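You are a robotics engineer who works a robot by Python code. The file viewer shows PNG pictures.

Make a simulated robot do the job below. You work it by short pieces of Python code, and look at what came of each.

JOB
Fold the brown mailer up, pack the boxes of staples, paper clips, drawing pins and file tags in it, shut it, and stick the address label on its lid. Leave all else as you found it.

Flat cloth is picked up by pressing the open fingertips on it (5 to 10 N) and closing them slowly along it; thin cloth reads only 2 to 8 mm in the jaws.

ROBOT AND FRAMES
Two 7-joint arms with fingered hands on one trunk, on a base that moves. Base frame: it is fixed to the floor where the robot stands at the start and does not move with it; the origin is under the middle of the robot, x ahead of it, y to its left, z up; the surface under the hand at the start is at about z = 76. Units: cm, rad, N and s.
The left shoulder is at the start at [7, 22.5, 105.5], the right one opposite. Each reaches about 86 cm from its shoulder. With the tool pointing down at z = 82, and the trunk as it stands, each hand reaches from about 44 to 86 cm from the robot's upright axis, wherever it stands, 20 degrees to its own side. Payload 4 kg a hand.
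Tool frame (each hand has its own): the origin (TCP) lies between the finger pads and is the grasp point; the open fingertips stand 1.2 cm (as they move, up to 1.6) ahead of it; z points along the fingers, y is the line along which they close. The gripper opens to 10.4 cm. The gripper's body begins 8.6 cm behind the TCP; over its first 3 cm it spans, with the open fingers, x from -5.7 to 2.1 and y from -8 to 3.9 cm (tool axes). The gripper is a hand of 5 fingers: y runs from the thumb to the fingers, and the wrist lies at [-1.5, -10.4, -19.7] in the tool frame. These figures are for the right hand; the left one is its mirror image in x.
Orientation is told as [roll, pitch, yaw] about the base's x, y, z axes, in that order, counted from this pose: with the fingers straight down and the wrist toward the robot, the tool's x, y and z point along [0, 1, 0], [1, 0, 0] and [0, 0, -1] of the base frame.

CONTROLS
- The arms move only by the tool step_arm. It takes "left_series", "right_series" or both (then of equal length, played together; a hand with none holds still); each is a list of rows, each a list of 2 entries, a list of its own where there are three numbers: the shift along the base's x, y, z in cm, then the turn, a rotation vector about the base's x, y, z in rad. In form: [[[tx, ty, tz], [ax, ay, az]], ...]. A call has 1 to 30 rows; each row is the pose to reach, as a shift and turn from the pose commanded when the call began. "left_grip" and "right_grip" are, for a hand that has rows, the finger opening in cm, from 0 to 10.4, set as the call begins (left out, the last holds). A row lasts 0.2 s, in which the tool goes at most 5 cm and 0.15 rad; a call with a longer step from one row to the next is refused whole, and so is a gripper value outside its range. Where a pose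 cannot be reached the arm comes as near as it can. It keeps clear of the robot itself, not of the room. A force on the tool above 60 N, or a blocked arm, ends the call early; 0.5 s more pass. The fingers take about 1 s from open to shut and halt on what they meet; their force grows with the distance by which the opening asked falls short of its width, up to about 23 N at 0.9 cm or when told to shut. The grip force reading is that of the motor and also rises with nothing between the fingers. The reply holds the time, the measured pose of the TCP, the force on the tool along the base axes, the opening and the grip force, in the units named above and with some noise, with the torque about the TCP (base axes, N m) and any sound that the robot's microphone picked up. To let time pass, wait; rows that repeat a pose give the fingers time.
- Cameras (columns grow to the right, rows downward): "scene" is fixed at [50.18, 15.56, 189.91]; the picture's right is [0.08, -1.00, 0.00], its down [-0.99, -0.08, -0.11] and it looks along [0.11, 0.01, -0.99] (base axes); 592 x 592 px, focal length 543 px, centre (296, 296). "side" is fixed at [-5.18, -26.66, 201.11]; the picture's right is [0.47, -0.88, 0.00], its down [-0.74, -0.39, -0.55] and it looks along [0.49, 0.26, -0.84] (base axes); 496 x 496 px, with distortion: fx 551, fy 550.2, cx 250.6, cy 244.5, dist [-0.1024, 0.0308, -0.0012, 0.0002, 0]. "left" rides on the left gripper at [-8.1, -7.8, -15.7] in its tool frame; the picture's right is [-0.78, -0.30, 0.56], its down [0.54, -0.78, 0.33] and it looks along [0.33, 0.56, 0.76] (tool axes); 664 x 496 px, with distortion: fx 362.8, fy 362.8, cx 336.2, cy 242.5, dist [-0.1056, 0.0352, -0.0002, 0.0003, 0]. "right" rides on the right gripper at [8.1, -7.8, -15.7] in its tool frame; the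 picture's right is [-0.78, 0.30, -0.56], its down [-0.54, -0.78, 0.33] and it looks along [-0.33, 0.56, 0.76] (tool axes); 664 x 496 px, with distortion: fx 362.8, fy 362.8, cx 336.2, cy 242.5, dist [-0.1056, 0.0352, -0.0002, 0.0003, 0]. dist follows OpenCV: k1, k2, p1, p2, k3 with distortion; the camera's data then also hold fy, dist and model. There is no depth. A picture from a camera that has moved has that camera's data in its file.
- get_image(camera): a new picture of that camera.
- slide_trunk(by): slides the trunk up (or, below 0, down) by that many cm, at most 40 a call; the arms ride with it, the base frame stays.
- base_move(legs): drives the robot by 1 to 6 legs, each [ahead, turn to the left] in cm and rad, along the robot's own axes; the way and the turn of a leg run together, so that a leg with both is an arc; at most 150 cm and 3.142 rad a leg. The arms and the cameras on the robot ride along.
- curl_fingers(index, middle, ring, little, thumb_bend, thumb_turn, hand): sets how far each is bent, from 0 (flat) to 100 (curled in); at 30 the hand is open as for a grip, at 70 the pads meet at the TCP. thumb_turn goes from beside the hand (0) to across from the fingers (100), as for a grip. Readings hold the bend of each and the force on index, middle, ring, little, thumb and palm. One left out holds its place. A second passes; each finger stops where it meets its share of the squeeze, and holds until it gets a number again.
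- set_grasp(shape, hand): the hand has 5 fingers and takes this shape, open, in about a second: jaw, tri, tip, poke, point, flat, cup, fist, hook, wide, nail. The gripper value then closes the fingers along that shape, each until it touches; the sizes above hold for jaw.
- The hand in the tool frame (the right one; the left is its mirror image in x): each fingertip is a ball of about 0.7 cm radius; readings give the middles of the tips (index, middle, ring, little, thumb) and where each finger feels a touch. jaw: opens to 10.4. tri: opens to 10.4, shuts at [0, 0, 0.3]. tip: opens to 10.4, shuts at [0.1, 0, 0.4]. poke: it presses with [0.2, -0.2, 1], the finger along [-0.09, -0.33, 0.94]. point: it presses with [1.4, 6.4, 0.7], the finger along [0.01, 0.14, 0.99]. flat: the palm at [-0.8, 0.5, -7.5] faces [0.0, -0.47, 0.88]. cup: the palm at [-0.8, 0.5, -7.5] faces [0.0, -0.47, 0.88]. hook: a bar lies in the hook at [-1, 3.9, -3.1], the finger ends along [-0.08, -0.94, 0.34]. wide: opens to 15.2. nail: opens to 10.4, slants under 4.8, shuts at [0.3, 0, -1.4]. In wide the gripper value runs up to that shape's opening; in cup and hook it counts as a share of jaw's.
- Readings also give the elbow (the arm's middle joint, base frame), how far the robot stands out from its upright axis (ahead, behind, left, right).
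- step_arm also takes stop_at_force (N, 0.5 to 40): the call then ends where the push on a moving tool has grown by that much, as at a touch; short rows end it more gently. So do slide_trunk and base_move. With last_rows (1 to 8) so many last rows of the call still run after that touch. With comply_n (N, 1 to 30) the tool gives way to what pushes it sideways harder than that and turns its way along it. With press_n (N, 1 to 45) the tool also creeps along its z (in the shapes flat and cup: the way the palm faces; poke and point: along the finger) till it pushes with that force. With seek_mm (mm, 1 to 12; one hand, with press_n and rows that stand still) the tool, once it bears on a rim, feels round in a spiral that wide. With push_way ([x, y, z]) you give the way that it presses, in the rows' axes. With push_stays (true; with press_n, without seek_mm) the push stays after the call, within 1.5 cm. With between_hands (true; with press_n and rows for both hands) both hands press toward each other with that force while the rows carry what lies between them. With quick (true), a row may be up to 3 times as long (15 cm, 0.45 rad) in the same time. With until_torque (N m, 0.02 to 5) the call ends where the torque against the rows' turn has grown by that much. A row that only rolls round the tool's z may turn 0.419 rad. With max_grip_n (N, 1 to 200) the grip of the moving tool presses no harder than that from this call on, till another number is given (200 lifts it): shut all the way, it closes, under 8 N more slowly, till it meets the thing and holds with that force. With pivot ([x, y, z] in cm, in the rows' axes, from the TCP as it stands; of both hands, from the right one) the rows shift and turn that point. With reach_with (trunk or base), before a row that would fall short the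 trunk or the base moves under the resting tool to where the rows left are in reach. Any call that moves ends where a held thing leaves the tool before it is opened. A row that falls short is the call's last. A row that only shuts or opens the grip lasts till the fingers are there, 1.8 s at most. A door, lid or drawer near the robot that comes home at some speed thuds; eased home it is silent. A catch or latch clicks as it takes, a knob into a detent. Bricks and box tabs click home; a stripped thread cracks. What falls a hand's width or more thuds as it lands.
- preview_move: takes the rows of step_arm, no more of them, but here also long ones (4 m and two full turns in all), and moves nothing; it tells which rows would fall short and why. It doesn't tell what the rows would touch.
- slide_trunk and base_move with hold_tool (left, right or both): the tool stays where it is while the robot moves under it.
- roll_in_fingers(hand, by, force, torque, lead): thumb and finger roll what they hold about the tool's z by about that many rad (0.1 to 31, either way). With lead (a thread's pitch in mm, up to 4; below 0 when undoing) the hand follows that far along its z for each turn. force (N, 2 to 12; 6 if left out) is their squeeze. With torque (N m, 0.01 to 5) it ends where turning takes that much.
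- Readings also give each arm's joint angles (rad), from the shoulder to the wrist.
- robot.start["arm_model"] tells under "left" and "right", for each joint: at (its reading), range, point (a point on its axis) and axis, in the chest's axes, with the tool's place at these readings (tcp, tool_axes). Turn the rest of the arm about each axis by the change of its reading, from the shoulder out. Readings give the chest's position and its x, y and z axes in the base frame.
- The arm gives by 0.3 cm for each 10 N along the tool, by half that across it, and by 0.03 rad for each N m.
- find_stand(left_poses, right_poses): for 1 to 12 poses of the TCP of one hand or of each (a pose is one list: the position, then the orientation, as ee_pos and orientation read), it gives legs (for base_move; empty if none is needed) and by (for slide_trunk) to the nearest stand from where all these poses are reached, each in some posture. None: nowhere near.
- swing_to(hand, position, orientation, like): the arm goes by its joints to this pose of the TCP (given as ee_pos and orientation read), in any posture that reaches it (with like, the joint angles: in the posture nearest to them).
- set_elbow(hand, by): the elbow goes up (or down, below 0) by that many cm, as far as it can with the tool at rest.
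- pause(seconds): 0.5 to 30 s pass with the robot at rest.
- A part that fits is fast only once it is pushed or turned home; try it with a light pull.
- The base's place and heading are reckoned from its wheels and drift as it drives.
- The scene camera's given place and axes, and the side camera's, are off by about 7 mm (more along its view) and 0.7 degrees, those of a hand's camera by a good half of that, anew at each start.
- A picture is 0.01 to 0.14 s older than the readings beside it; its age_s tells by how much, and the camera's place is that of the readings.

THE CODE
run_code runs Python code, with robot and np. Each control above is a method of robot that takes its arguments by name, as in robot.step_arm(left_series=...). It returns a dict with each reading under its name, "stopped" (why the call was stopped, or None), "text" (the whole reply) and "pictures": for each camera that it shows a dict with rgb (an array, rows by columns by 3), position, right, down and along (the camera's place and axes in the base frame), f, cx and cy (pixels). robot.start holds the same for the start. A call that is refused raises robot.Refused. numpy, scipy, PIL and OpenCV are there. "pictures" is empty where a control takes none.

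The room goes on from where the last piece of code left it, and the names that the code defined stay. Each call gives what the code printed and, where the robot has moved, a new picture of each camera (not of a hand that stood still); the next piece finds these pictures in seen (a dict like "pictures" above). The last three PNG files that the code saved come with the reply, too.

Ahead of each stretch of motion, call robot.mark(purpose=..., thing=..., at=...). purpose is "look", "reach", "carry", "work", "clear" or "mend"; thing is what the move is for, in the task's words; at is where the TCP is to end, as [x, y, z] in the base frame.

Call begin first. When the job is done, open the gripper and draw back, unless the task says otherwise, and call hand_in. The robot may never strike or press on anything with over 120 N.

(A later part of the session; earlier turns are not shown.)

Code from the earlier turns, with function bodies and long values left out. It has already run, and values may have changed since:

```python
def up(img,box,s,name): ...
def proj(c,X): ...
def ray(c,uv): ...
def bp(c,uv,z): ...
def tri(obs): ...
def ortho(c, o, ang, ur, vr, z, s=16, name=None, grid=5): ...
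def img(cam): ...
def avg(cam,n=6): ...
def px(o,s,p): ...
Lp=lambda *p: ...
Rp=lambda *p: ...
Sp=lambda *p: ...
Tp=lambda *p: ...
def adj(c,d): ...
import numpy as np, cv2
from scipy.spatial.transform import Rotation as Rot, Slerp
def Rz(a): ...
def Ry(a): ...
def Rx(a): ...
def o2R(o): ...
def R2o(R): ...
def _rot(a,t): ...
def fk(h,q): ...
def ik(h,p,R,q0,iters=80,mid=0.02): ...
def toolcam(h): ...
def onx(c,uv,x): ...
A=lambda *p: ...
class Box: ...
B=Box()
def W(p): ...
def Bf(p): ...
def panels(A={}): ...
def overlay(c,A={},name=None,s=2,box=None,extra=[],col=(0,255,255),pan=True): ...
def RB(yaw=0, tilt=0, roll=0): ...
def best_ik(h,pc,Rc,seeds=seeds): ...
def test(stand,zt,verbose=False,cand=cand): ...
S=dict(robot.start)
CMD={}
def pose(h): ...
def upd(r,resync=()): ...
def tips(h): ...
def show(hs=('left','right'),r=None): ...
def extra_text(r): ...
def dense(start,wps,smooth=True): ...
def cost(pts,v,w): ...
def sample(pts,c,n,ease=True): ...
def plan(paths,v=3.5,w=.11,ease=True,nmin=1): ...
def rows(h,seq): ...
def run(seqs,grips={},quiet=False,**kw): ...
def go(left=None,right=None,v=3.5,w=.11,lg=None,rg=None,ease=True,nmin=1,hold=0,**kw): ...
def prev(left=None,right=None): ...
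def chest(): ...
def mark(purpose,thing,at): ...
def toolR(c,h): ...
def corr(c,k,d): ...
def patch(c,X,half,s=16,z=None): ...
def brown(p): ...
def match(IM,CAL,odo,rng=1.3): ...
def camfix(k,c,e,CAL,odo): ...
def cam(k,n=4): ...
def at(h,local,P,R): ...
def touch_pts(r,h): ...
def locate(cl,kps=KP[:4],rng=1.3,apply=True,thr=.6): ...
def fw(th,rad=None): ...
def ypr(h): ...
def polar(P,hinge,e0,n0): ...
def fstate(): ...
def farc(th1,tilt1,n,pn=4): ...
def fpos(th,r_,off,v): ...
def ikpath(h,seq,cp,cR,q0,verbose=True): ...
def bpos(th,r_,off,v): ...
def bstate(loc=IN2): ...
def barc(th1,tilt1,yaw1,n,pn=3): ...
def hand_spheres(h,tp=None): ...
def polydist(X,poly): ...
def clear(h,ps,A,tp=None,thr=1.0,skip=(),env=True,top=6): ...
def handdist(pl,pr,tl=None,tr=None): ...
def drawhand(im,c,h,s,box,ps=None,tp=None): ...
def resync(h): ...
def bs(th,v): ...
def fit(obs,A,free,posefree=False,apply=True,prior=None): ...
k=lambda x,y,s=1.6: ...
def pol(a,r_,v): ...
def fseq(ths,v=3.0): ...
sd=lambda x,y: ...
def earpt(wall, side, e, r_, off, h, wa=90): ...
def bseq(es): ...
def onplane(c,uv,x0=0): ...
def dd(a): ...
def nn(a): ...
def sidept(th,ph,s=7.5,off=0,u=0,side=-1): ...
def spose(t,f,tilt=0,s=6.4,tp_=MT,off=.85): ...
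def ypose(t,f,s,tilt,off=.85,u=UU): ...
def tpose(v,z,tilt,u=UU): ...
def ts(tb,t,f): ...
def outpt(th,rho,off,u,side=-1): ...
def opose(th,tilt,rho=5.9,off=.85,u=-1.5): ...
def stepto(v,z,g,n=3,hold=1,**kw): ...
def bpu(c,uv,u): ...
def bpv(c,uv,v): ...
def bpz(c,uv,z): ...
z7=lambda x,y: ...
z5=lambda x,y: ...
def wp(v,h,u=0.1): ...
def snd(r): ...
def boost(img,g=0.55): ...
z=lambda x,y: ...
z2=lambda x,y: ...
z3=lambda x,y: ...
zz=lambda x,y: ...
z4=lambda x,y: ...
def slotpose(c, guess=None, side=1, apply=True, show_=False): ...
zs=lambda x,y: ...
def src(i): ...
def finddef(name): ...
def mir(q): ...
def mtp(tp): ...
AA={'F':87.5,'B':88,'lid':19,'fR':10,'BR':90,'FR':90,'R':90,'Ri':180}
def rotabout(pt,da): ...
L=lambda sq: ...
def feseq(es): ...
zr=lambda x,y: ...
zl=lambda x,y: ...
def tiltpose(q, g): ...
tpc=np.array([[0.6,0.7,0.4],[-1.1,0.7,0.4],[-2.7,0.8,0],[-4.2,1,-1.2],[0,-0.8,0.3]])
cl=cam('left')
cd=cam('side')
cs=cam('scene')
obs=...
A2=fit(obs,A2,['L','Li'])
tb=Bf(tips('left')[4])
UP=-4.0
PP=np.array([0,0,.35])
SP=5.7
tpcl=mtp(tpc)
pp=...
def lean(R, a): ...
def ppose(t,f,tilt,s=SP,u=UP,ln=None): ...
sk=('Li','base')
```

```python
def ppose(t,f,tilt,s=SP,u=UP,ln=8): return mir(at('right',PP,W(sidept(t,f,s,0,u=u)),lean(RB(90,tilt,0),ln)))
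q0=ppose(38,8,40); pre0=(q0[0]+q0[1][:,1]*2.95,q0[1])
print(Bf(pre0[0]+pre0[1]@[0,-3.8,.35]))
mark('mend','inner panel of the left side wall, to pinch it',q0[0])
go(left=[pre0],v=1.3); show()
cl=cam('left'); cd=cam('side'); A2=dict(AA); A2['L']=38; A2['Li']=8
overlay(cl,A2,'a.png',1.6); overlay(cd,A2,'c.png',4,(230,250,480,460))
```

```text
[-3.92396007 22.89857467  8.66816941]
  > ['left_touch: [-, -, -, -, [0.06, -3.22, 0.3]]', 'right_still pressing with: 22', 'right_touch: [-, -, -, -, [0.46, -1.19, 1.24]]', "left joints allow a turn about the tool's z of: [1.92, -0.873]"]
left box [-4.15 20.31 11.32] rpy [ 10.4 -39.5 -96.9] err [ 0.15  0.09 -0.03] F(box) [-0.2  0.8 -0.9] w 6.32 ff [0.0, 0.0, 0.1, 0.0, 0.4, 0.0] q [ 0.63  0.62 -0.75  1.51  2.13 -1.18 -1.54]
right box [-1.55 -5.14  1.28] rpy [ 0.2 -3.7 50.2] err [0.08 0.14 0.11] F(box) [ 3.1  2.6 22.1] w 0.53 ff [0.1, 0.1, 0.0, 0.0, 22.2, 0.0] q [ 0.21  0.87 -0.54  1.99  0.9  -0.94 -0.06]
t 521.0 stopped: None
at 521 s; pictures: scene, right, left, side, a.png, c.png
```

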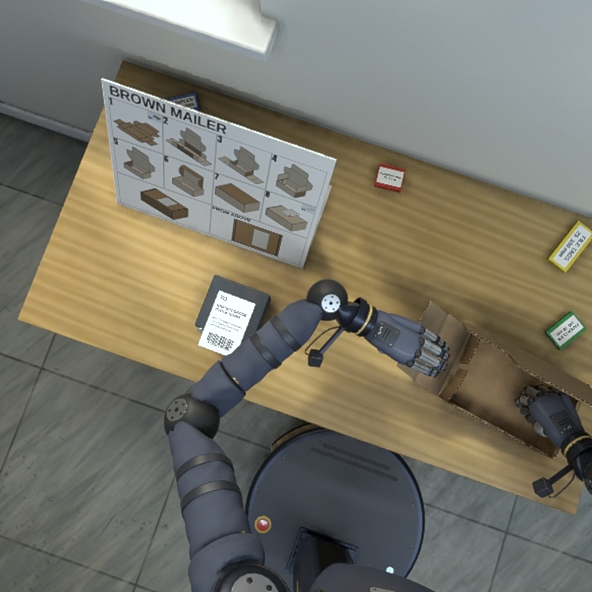

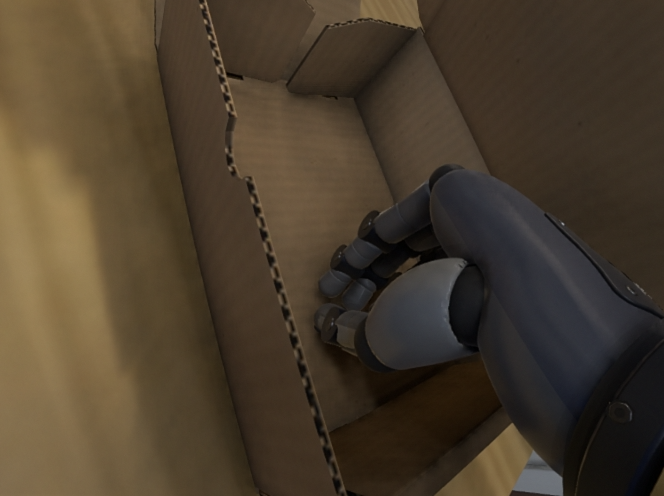

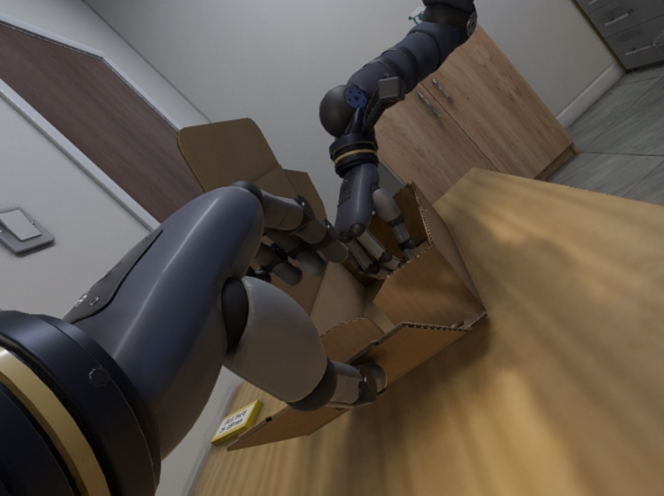

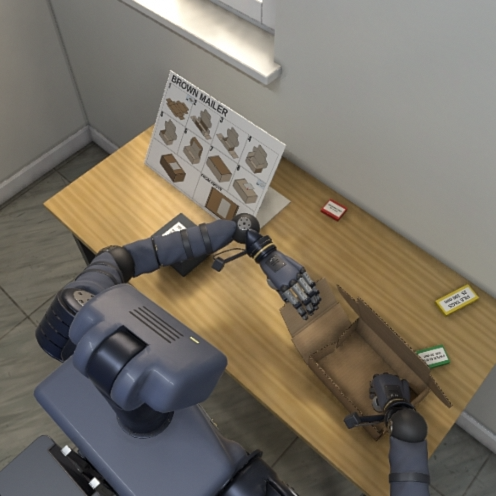

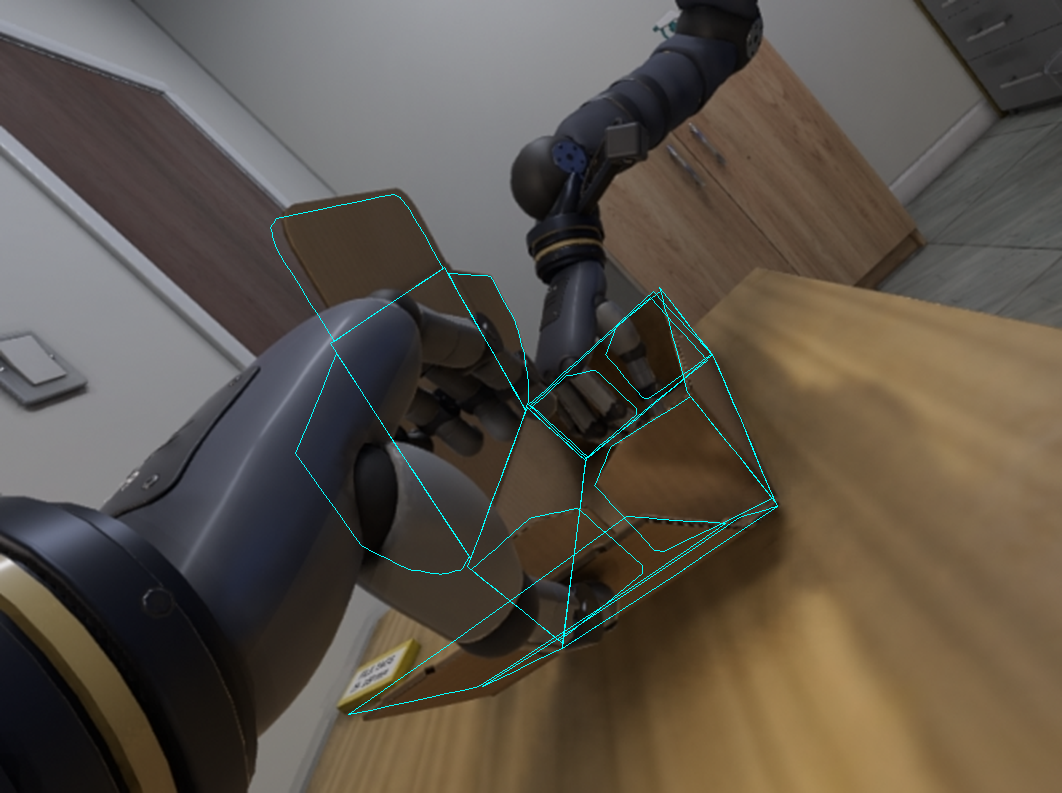

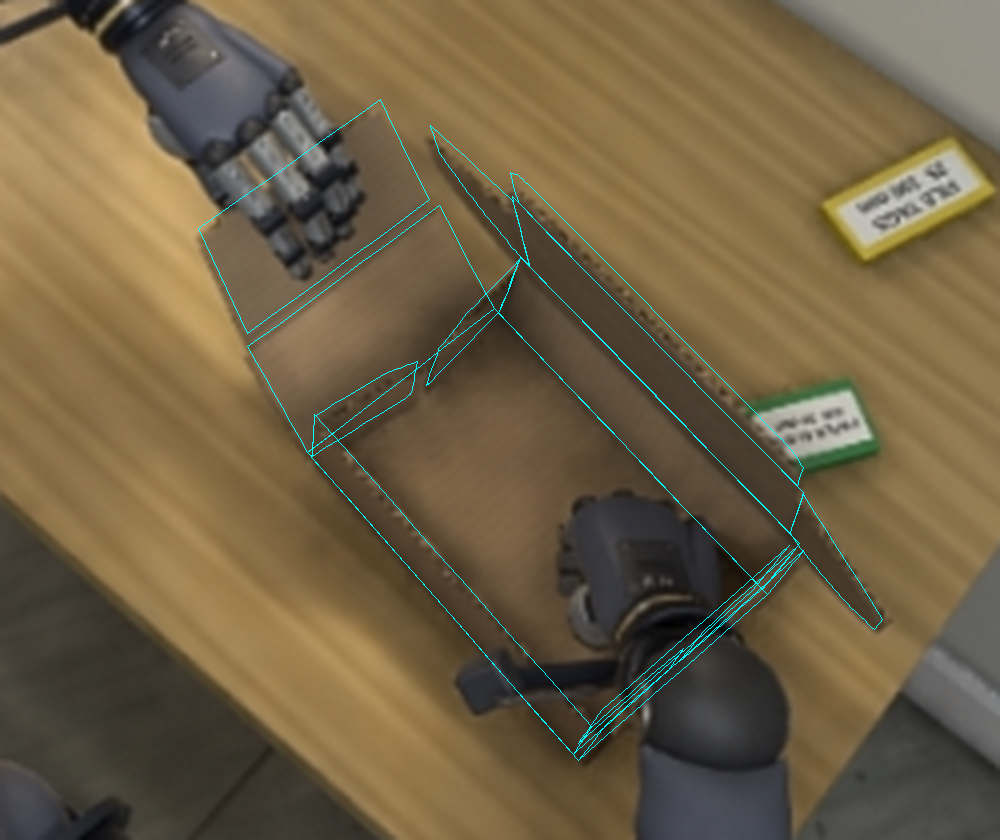

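```python
q0=ppose(36.5,12,40); c=CMD['left']
run({'left':[(c[0]+(q0[0]-c[0])*f,q0[1]) for f in (.3,.6,.85,1,1,1)]},{'left':0.0},max_grip_n=10); show()
mark('work','left side wall of the mailer: crease its inner panel',ppose(23,106,-18)[0])
pA=[(35.5,15,38.5),(33.5,21,35),(31,29,30),(28.5,38,25),(26.5,47,19.5),(25,56,14),(24,65,8.5),(23,74,2.5),(22.5,83,-3.5),(22,91,-9),(22,98,-13),(22.5,103,-16),(23,106,-18)]
r=run({'left':[ppose(*q) for q in pA]}); show()
cl=cam('left'); cd=cam('side'); cr=cam('right'); A2=dict(AA); A2['L']=23; A2['Li']=106
overlay(cl,A2,'a.png',1.6); overlay(cd,A2,'c.png',4,(230,250,480,460))
```

```text
> ['left_mean force: [0.08, 0.25, 0.07]', 'left_touch: [-, -, -, -, [0.13, -1.36, 0.14]]', 'right_mean force: [3.75, 1.1, 21.9]', 'right_still pressing with: 22', 'right_touch: [-, -, -, -, [0.47, -1.22, 1.07]]', "left joints allow a turn about the tool's z of: [1.92, -1.047]"]
left box [-4.03 22.4   9.43] rpy [ 10.4 -39.5 -96.9] err [ 0.01 -0.01 -0.06] F(box) [-0.7  1.1  0.1] w 1.88 ff [0.0, 0.0, 0.0, 0.0, 0.4, 0.0] q [ 0.61  0.62 -0.73  1.44  2.15 -1.24 -1.61]
right box [-1.55 -5.16  1.23] rpy [ 0.4 -3.7 50.2] err [0.08 0.12 0.06] F(box) [ 3.4  3.  20. ] w 0.68 ff [0.1, 0.0, 0.0, 0.1, 20.0, 0.1] q [ 0.21  0.87 -0.54  1.99  0.9  -0.94 -0.06]
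t 522.7 stopped: None
  > ['left_touch: [[-0.61, -0.34, 0.33], -, [2.84, -0.23, 0.11], -, [0.18, -0.67, 0.28]]', 'right_still pressing with: 22', 'right_touch: [-, -, -, -, [0.38, -1.23, 1.21]]', "left joints allow a turn about the tool's z of: [2.793, -2.094]"]
left box [-4.08 15.36  8.52] rpy [  8.9  18.  -87.3] err [-0.03  0.1   0.17] F(box) [1.8 1.5 2.5] w 0.15 ff [3.8, 0.2, 4.8, 0.1, 11.1, 0.0] q [ 1.1   0.38 -1.3   1.74  1.18 -1.35 -0.5 ]
right box [-1.55 -5.19  1.26] rpy [ 0.4 -3.7 50.2] err [0.08 0.09 0.09] F(box) [ 2.2  2.1 22.6] w 0.56 ff [0.0, 0.1, 0.0, 0.0, 22.2, 0.1] q [ 0.21  0.87 -0.54  1.99  0.9  -0.93 -0.06]
t 525.8 stopped: None
at 526 s; pictures: scene, left, side, a.png, c.png
```

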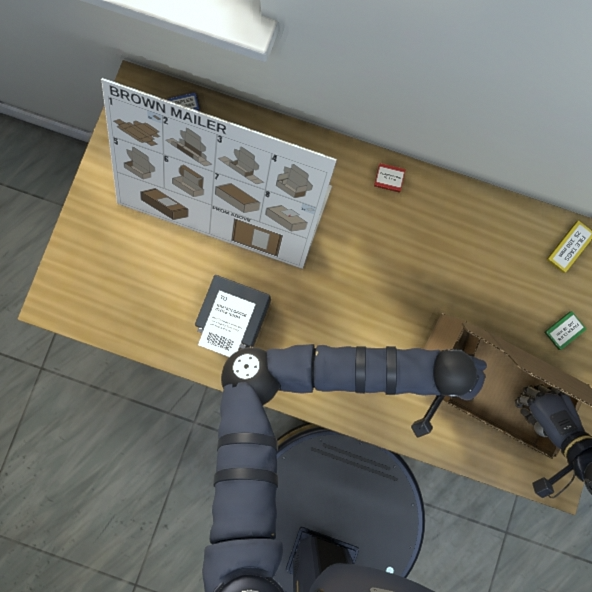

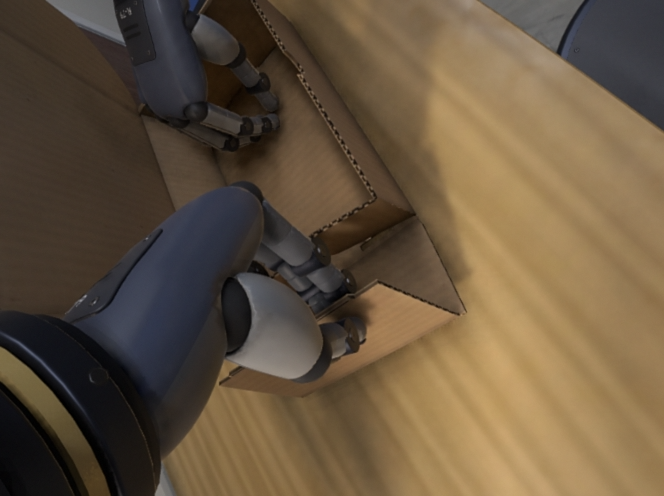

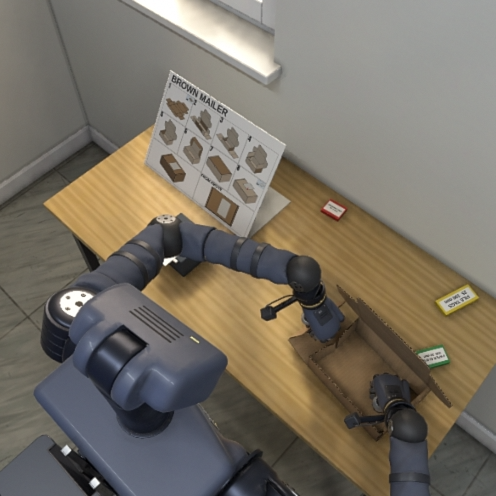

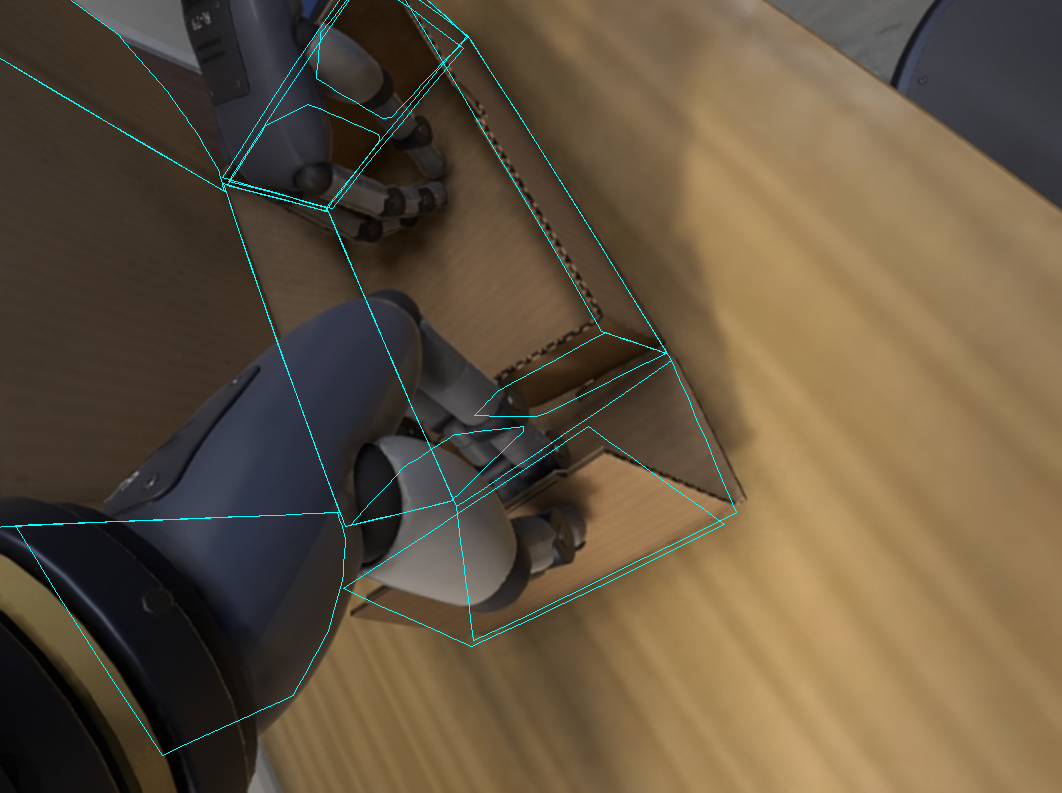

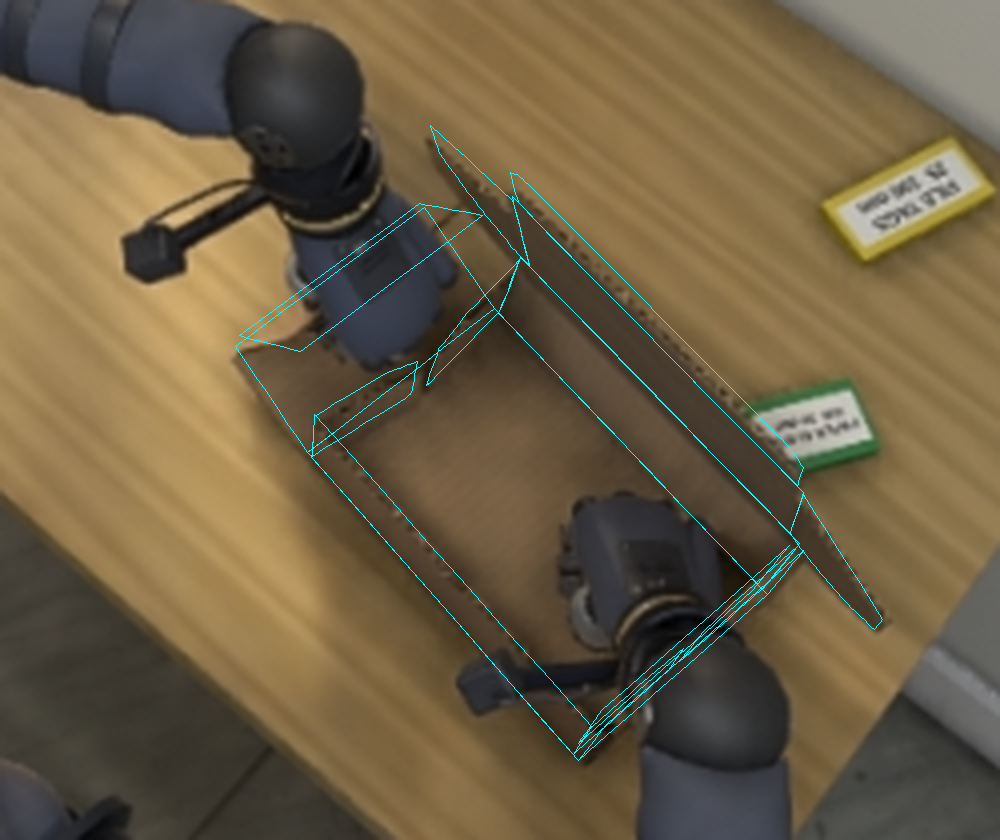

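```python
obs=[(cl,k(606,452),'Li',3),(cl,k(741,497),'L',3),(cl,k(354,611),'Li',2),(cl,k(487,632),'L',2)]
A2=fit(obs,A2,['L','Li'])
p,R=pose('left'); PPl=np.array([0,-.5,.3]); tb=Bf(p+R@PPl); print(tb,ts(tb*[1,-1,1],A2['L'],A2['Li']),S['left_fingertips'])
overlay(cl,A2,'a.png',1.6)
```

```text
{'L': 18.1, 'Li': 104.3} pose  res(mm) [-0.1  0.9  0.9  6.8  0.2 -0.6 -1.9  4.6]
[-4.05883827 15.92674989  8.39252173] (np.float64(6.374672438428785), np.float64(0.10205864323115792)) [[-0.61, 0.13, 0.36], [1.08, 0.41, 0.2], [2.77, 0.25, 0.1], [4.26, 0.22, -1.26], [0.08, -1.23, 0.28]]
at 526 s; pictures: a.png
```

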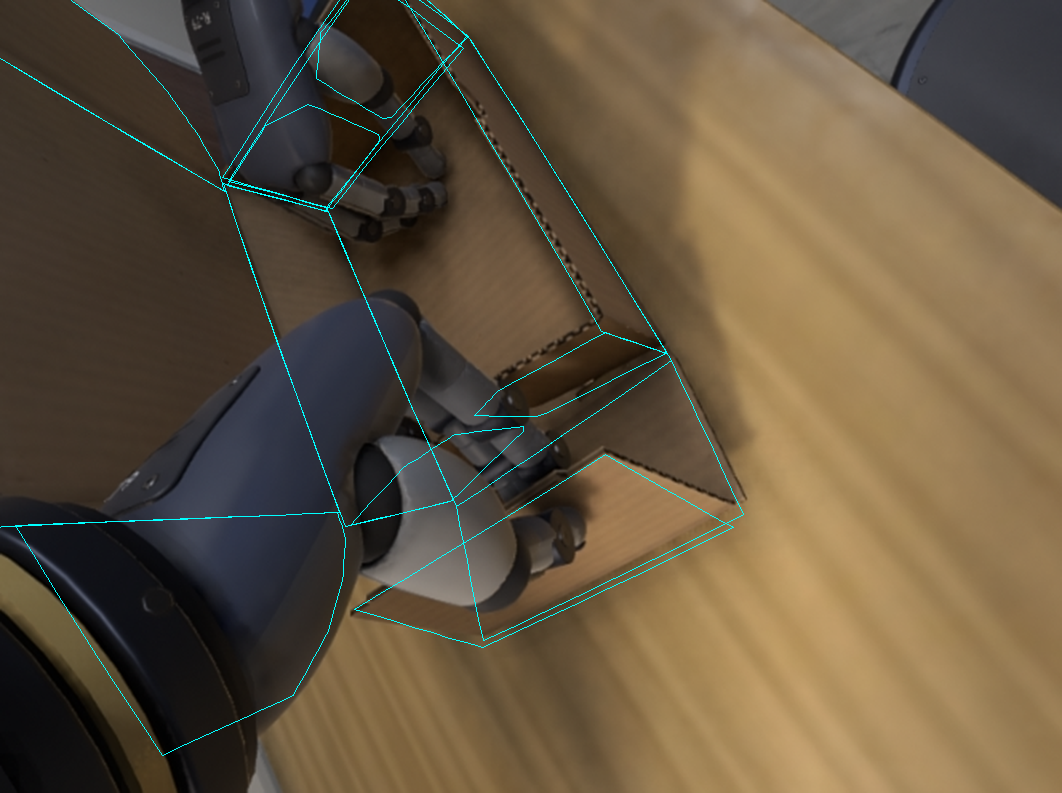

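```python
PP=np.array([0,-.5,.3]); SP=6.3
pB=[(19.5,106,-19),(22,108,-21),(26,107,-23),(31,103,-24),(37,98,-24.5),(44,92,-25),(52,85,-25),(60,77.5,-25),(68,70,-25),(75,63.5,-25),(80,59,-25),(83,56,-25),(84.5,55,-25)]
mark('work','left side wall of the mailer: raise it',ppose(89,51,-25)[0])
r=run({'left':[ppose(*q) for q in pB]}); show()
cl=cam('left'); cd=cam('side'); cr=cam('right'); A2=dict(AA); A2['L']=84.5; A2['Li']=55
overlay(cl,A2,'a.png',1.6); overlay(cd,A2,'c.png',4,(230,250,480,460)); overlay(cr,A2,'b.png',1.6)
```

```text
> ['right_still pressing with: 22', 'right_touch: [[0.7, 0.72, 0.89], [-0.74, 0.59, 1.06], -, -, [0.63, -0.65, 0.94]]', "left joints allow a turn about the tool's z of: [1.396, -1.571]"]
left box [-4.18  7.3  11.91] rpy [  9.   24.8 -86.2] err [-0.17  0.04 -0.07] F(box) [0.5 0.6 0.1] w 0.0 ff [0.0, 0.0, 0.1, 0.1, 0.0, 0.1] q [ 1.2   0.1  -1.34  1.59  1.13 -1.51 -0.34]
right box [-1.66 -5.42  1.09] rpy [ 0.4 -3.2 50.3] err [-0.04 -0.14 -0.08] F(box) [-2.2 -5.2 19.4] w 0.45 ff [2.8, 0.4, 0.0, 0.1, 17.4, 0.0] q [ 0.21  0.88 -0.54  1.99  0.9  -0.94 -0.06]
t 529.6 stopped: None
at 530 s; pictures: scene, right, left, side, a.png, c.png, b.png
```

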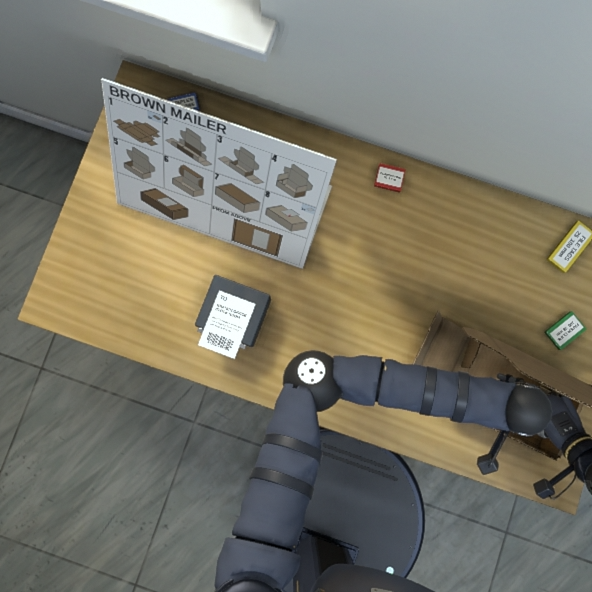

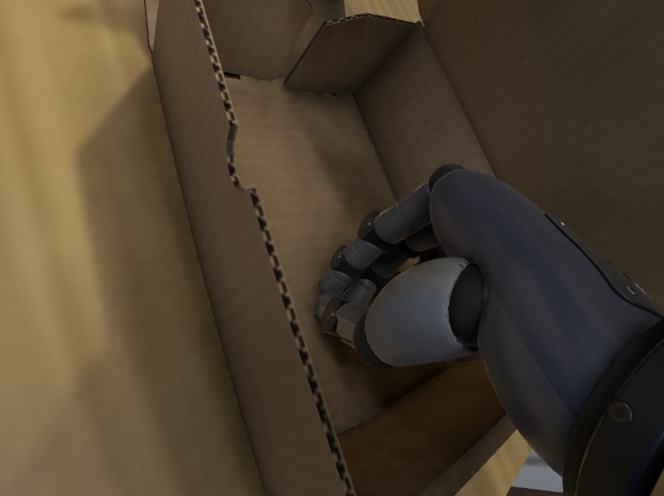

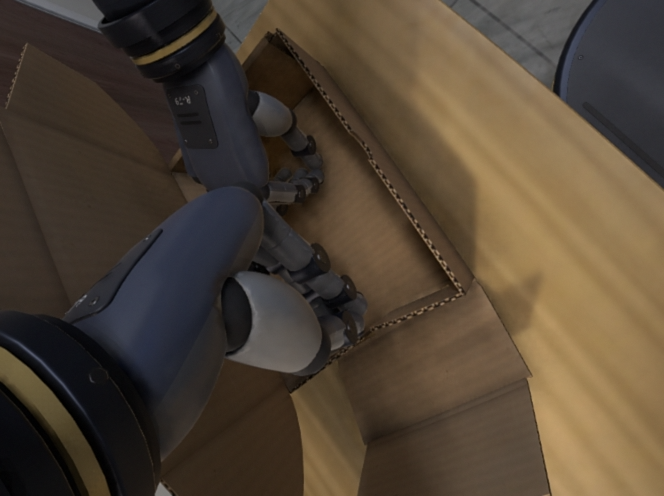

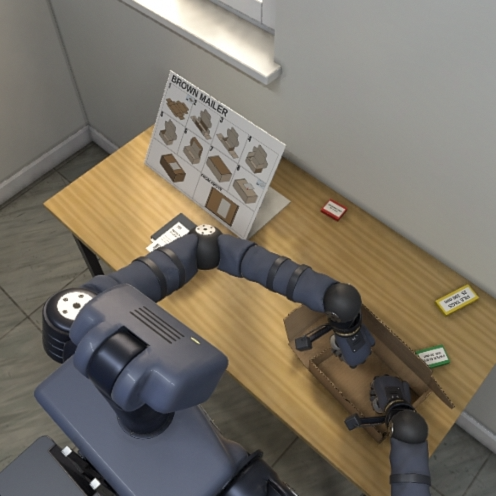

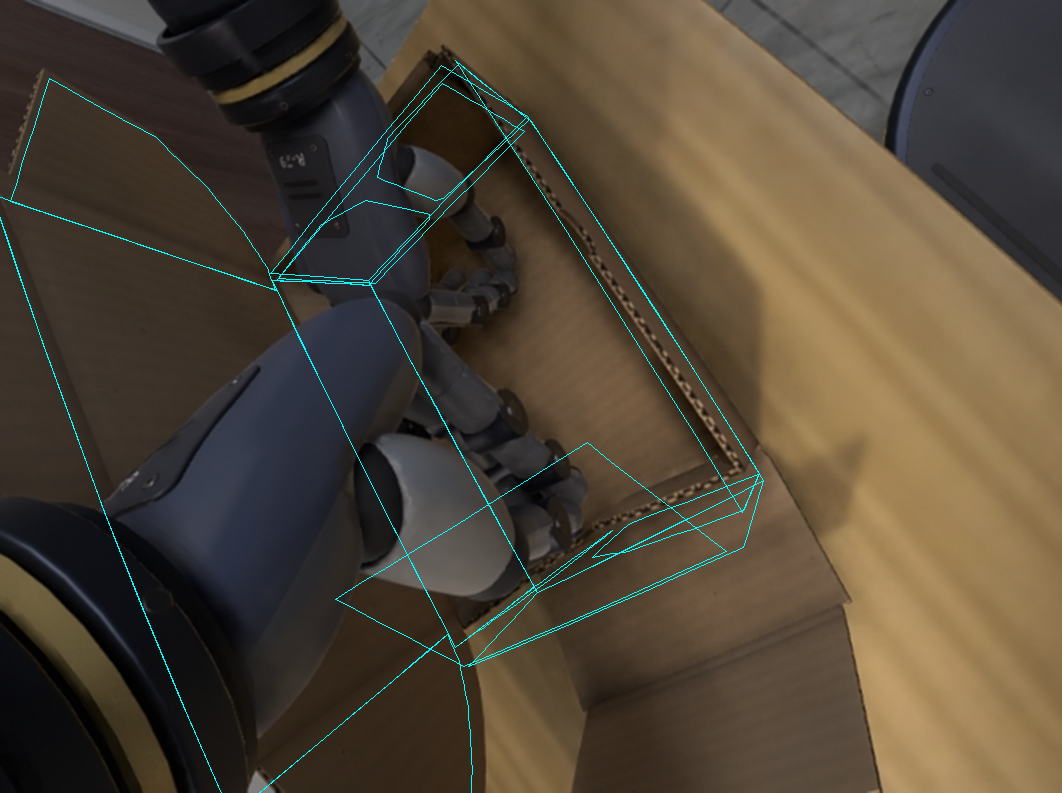

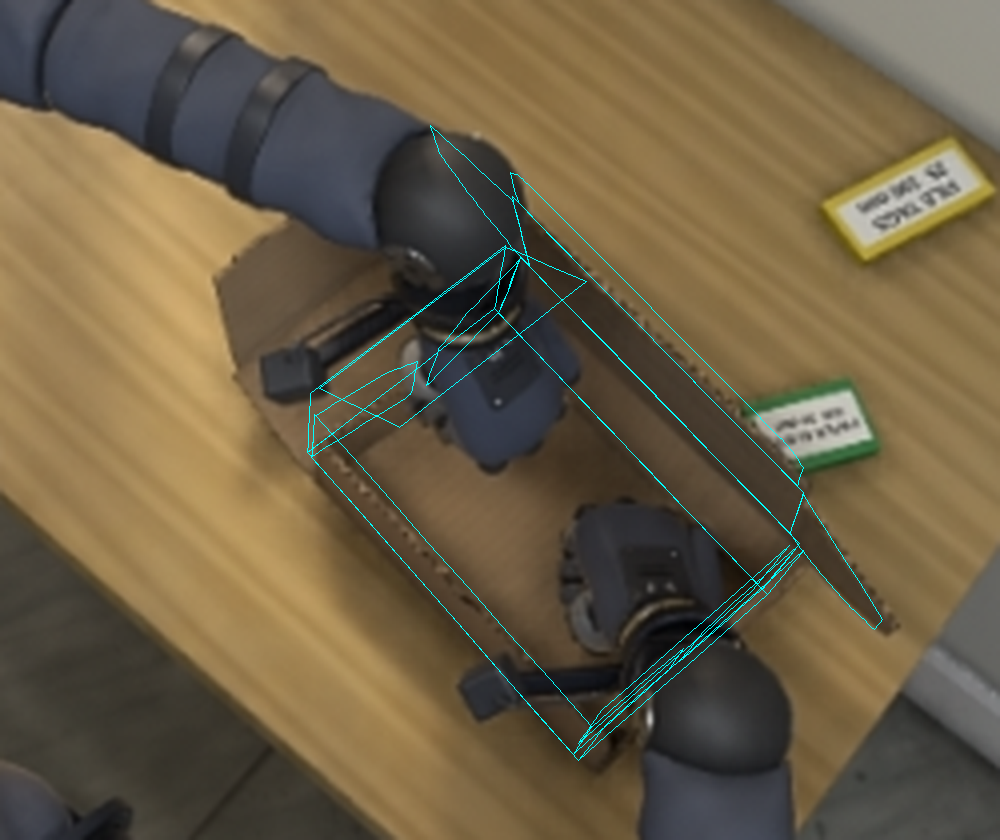

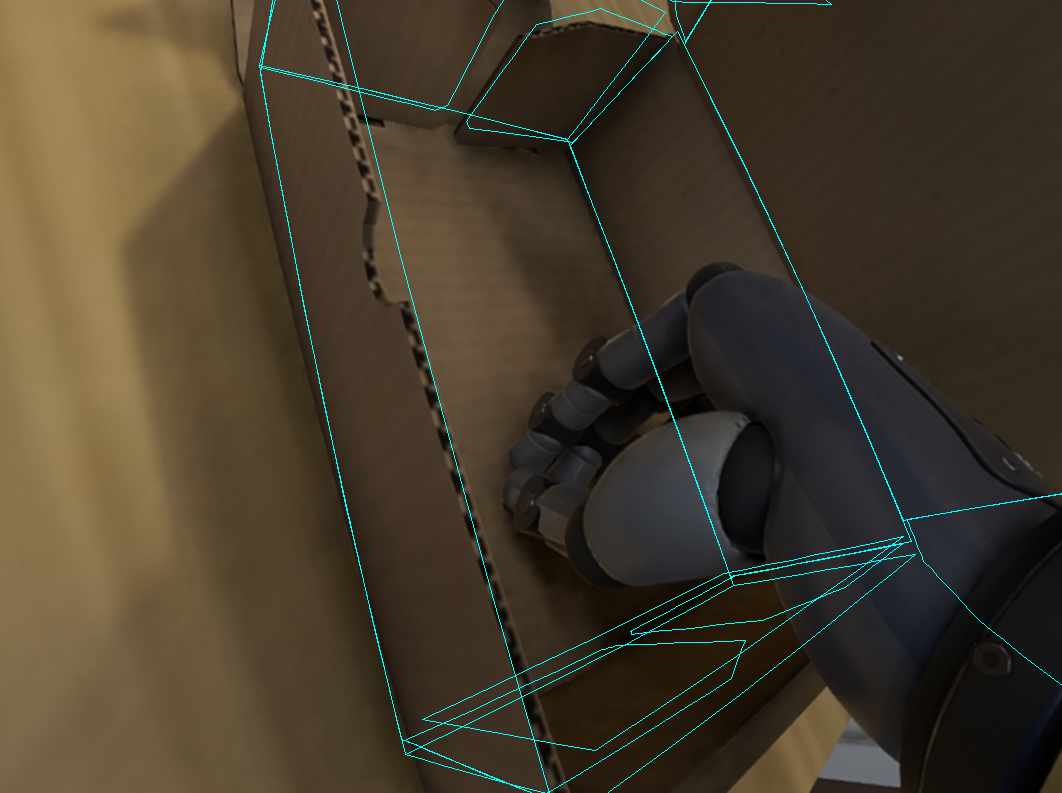

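```python
cs=cam('scene')
A2=dict(AA); A2.update(L=22,Li=45,fL=0)
obs=[(cl,k(760,446),'L',0),(cl,k(850,600),'L',3),(cl,k(584,712),'L',2),(cl,k(741,470),'F',2),(cl,k(443,48),'F',3),(cl,k(44,69),'fR',5),(cl,k(3,198),'lid',3),
     (cr,k(245,92),'base',3),(cr,k(570,150),'base',2),(cr,k(676,38),'B',2),(cr,k(330,480),'base',(0,3)),
     (cd,(230+216/4,250+283/4),'Li',3),(cd,(230+233/4,250+375/4),'L',3),(cd,(230+897/4,250+630/4),'fR',5),(cl,k(880,790),'Li',(0,3))]
A2=fit(obs,A2,['L','Li','F','B','lid'],posefree=True)
overlay(cl,A2,'a.png',1.6); overlay(cd,A2,'c.png',4,(230,250,480,460)); overlay(cs,A2,'b.png',5,(380,280,592,480))
```

```text
{'L': 20.5, 'Li': 51.6, 'F': 84.9, 'B': 87.3, 'lid': 23.2} pose [-0.26 -1.03  2.62] res(mm) [ 1.   1.  -0.2  0.4  1.3 -0.9 -0.2 -0.3 -2.2 -1.8  1.3  0.9 -3.1 -8.
 -1.2 -1.  -4.9 -1.3 -0.2  0.5 -1.6  0.4 -1.2  0.7 -0.3  0.8  0.4 -0.4]
at 530 s; pictures: a.png, c.png, b.png
```

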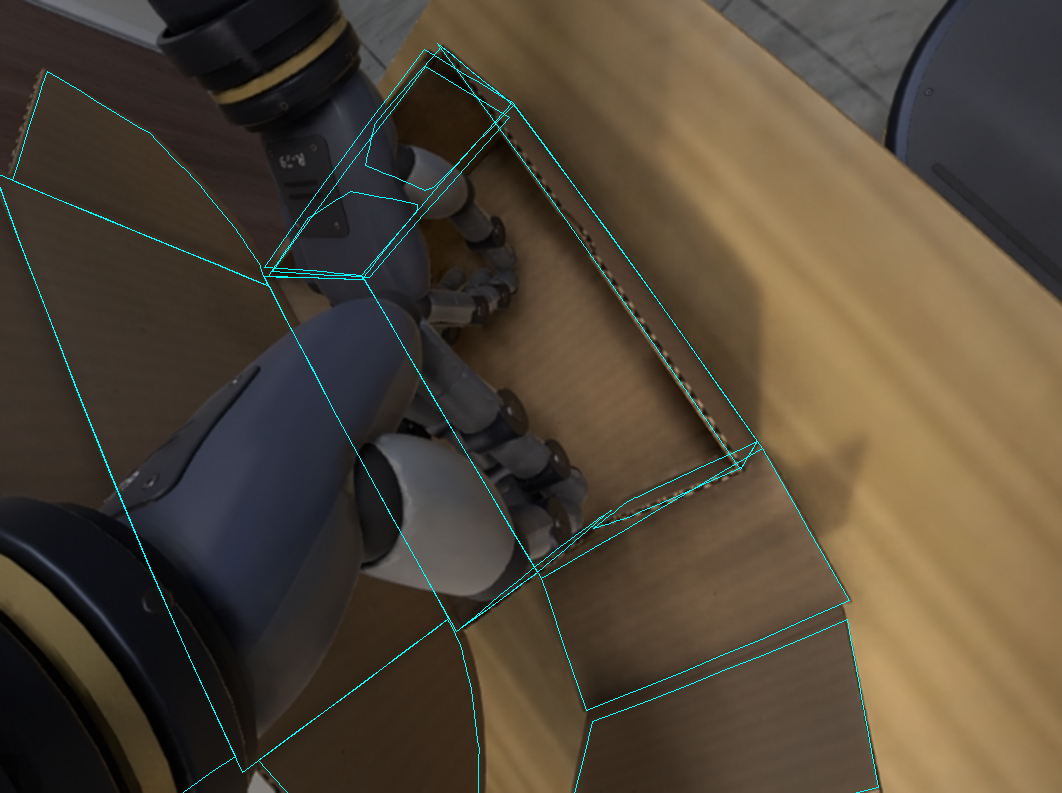

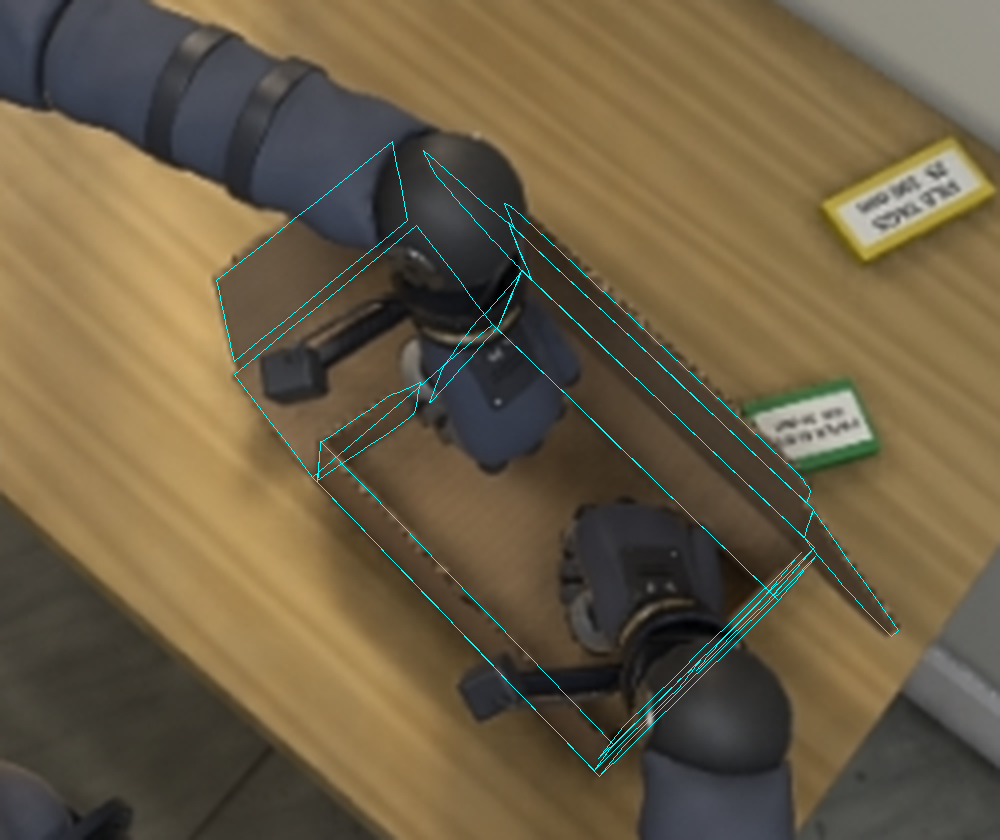

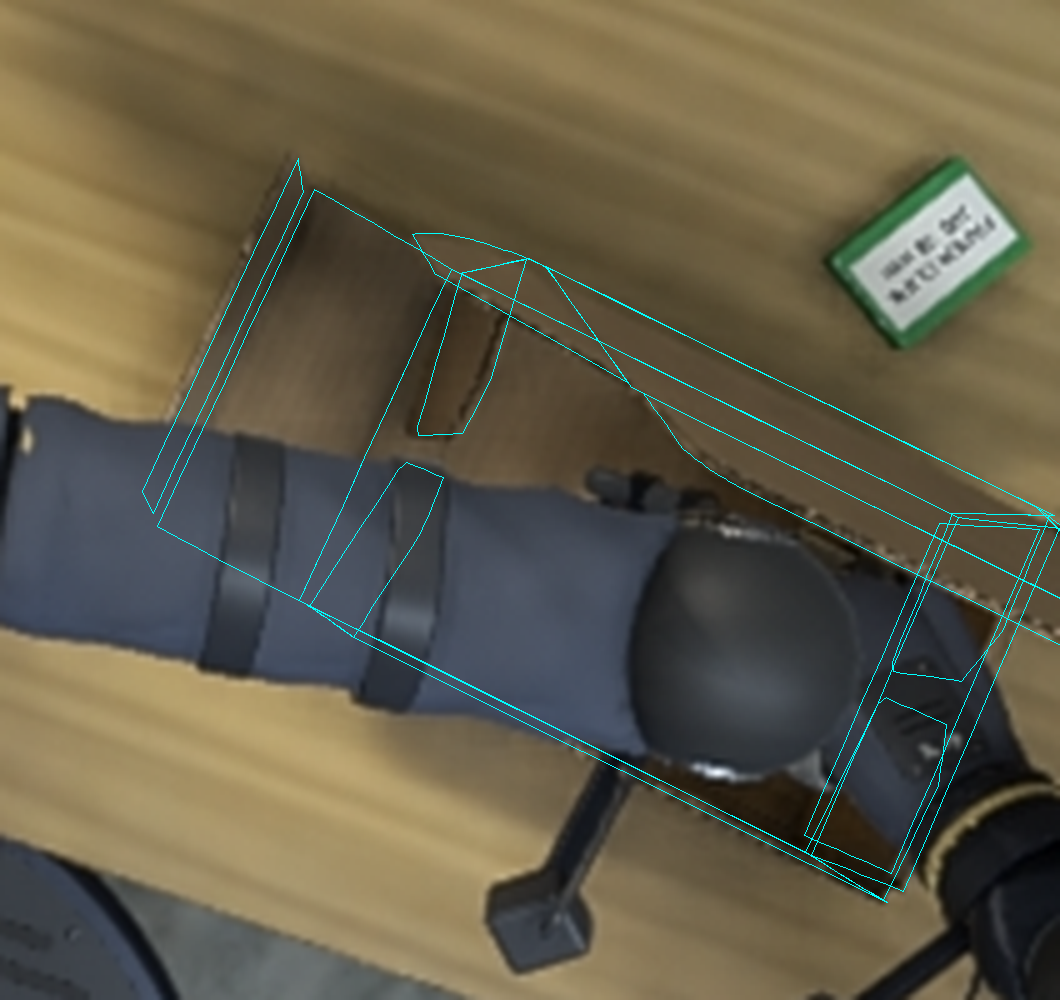

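```python
AA=dict(A2)
def lidang(q,h='left',tp=tpcl,Bw=86):
    P_,rad,nm=hand_spheres(h,tp); X=np.array([Bf(x) for x in q[0]+P_@q[1].T]); hu=7.7+7.7*np.cos(np.radians(Bw)); 
    du=hu-X[:,0]; dz=X[:,2]-7.55; rr=np.hypot(du,dz); a=np.degrees(np.arctan2(du,dz)-np.arcsin(np.clip((rad+.14)/rr,0,1)))
    a[(rr>22+rad)|(dz<0)]=99; i=a.argmin(); return round(float(a[i]+90-Bw),1),nm[i],round(float(rr[i]),1)
Rl=lean(RB(-90,-5,0),35)
for u_ in (-3,0,3,5,6,7): print(u_,lidang((W([u_,7.5,15.5]),Rl)))
wl=[(W([-3.5,8,14.5]),lean(RB(-90,-14,0),22)),(W([-1.5,7.5,15.5]),Rl),(W([6.2,7.5,15.5]),Rl)]
print(min(handdist(q,pose('right'),tpcl,tpc) for q in dense(CMD['left'],wl)[::10]))
clear('left',dense(CMD['left'],wl),AA,tp=tpcl,thr=1.5,skip=('lid','fL','tk'))
r=prev(wl,None)
```

```text
-3 (35.2, 'little', 21.3)
0 (25.8, 'littletip', 12.5)
3 (11.9, 'littletip', 11.5)
5 (1.8, 'littletip', 11.3)
6 (-3.3, 'littletip', 11.3)
7 (-8.3, 'littletip', 11.4)
(5.2, 'ring', 'palm')
left []
preview: every row is in reach
left fingertips at the last pose, as now bent (base frame): [[54.1, -25.3, 91.1], [55.3, -26.0, 92.2], [56.4, -26.4, 93.3], [56.7, -27.1, 95.1], [54.8, -24.7, 91.6]]
at 530 s; pictures: scene, side
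```

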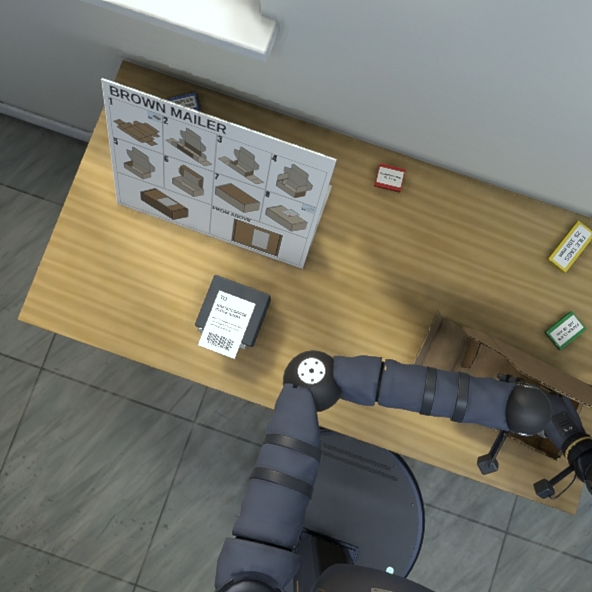

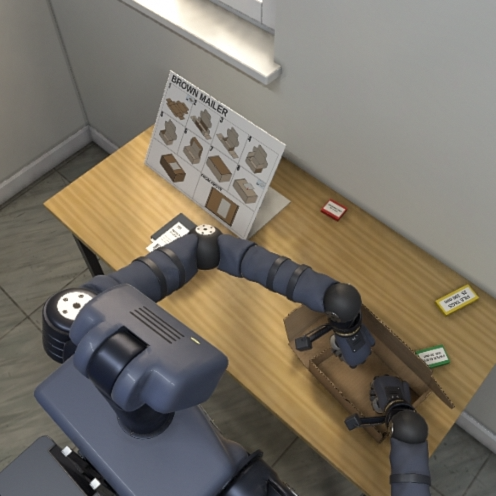

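```python
wl[-1]=(W([8.3,7.5,15.5]),Rl); print(lidang(wl[-1]))
mark('mend','lid of the mailer, pushed back out of the way',wl[-1][0])
go(left=wl,v=2.2,hold=8); show()
go(left=[(W([1.5,9.5,15.5]),lean(RB(-90,0,0),28))],v=1.8); show()
cl=cam('left'); cd=cam('side'); cs=cam('scene'); A2=dict(AA); A2['lid']=2; A2['B']=86
overlay(cl,A2,'a.png',1.6); overlay(cd,A2,'c.png',4,(230,250,480,460)); overlay(cs,A2,'b.png',5,(380,280,592,480))
```

```text
(-14.8, 'ringtip', 9.7)
  > ['left_mean force: [-0.71, 0.13, 0.39]', 'left_touch: [-, -, [3.06, 0.11, 0.66], [4.57, 0.42, -0.49], -]', 'right_mean force: [1.9, 3.37, 21.75]', 'right_still pressing with: 22', 'right_touch: [-, -, -, -, [0.3, -1.19, 1.14]]', "left joints allow a turn about the tool's z of: [2.094, -1.745]"]
left box [ 8.09  7.75 15.49] rpy [ 35.2   3.9 -87.4] err [-0.21  0.25 -0.01] F(box) [-0.7  0.1 -0.5] w 0.0 ff [0.0, 0.0, 0.8, 0.3, 0.0, 0.0] q [ 1.16  0.25 -1.28  1.61  0.9  -1.   -0.55]
right box [-1.49 -3.82  1.27] rpy [ 0.5 -3.7 47.5] err [0.07 0.36 0.1 ] F(box) [ 1.3  3.1 22.3] w 0.68 ff [0.1, 0.1, 0.0, 0.1, 22.5, 0.0] q [ 0.21  0.87 -0.55  1.99  0.89 -0.93 -0.05]
t 534.2 stopped: None
  > ['right_still pressing with: 22', 'right_touch: [-, -, -, -, [0.29, -1.17, 1.19]]', "left joints allow a turn about the tool's z of: [3.142, -2.094]"]
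left box [ 1.39  9.62 15.33] rpy [ 28.2  -0.1 -90. ] err [-0.11  0.12 -0.17] F(box) [0.6 0.6 0.7] w 0.0 ff [0.1, 0.0, 0.1, 0.0, 0.0, 0.1] q [ 1.12  0.39 -1.26  1.84  1.02 -1.02 -0.49]
right box [-1.54 -3.79  1.27] rpy [ 0.5 -3.7 47.5] err [0.03 0.39 0.1 ] F(box) [ 1.8  3.8 22. ] w 0.15 ff [0.0, 0.0, 0.0, 0.0, 21.9, 0.1] q [ 0.21  0.87 -0.54  2.    0.9  -0.94 -0.05]
t 535.5 stopped: None
at 535 s; pictures: scene, right, left, side, a.png, c.png, b.png
```

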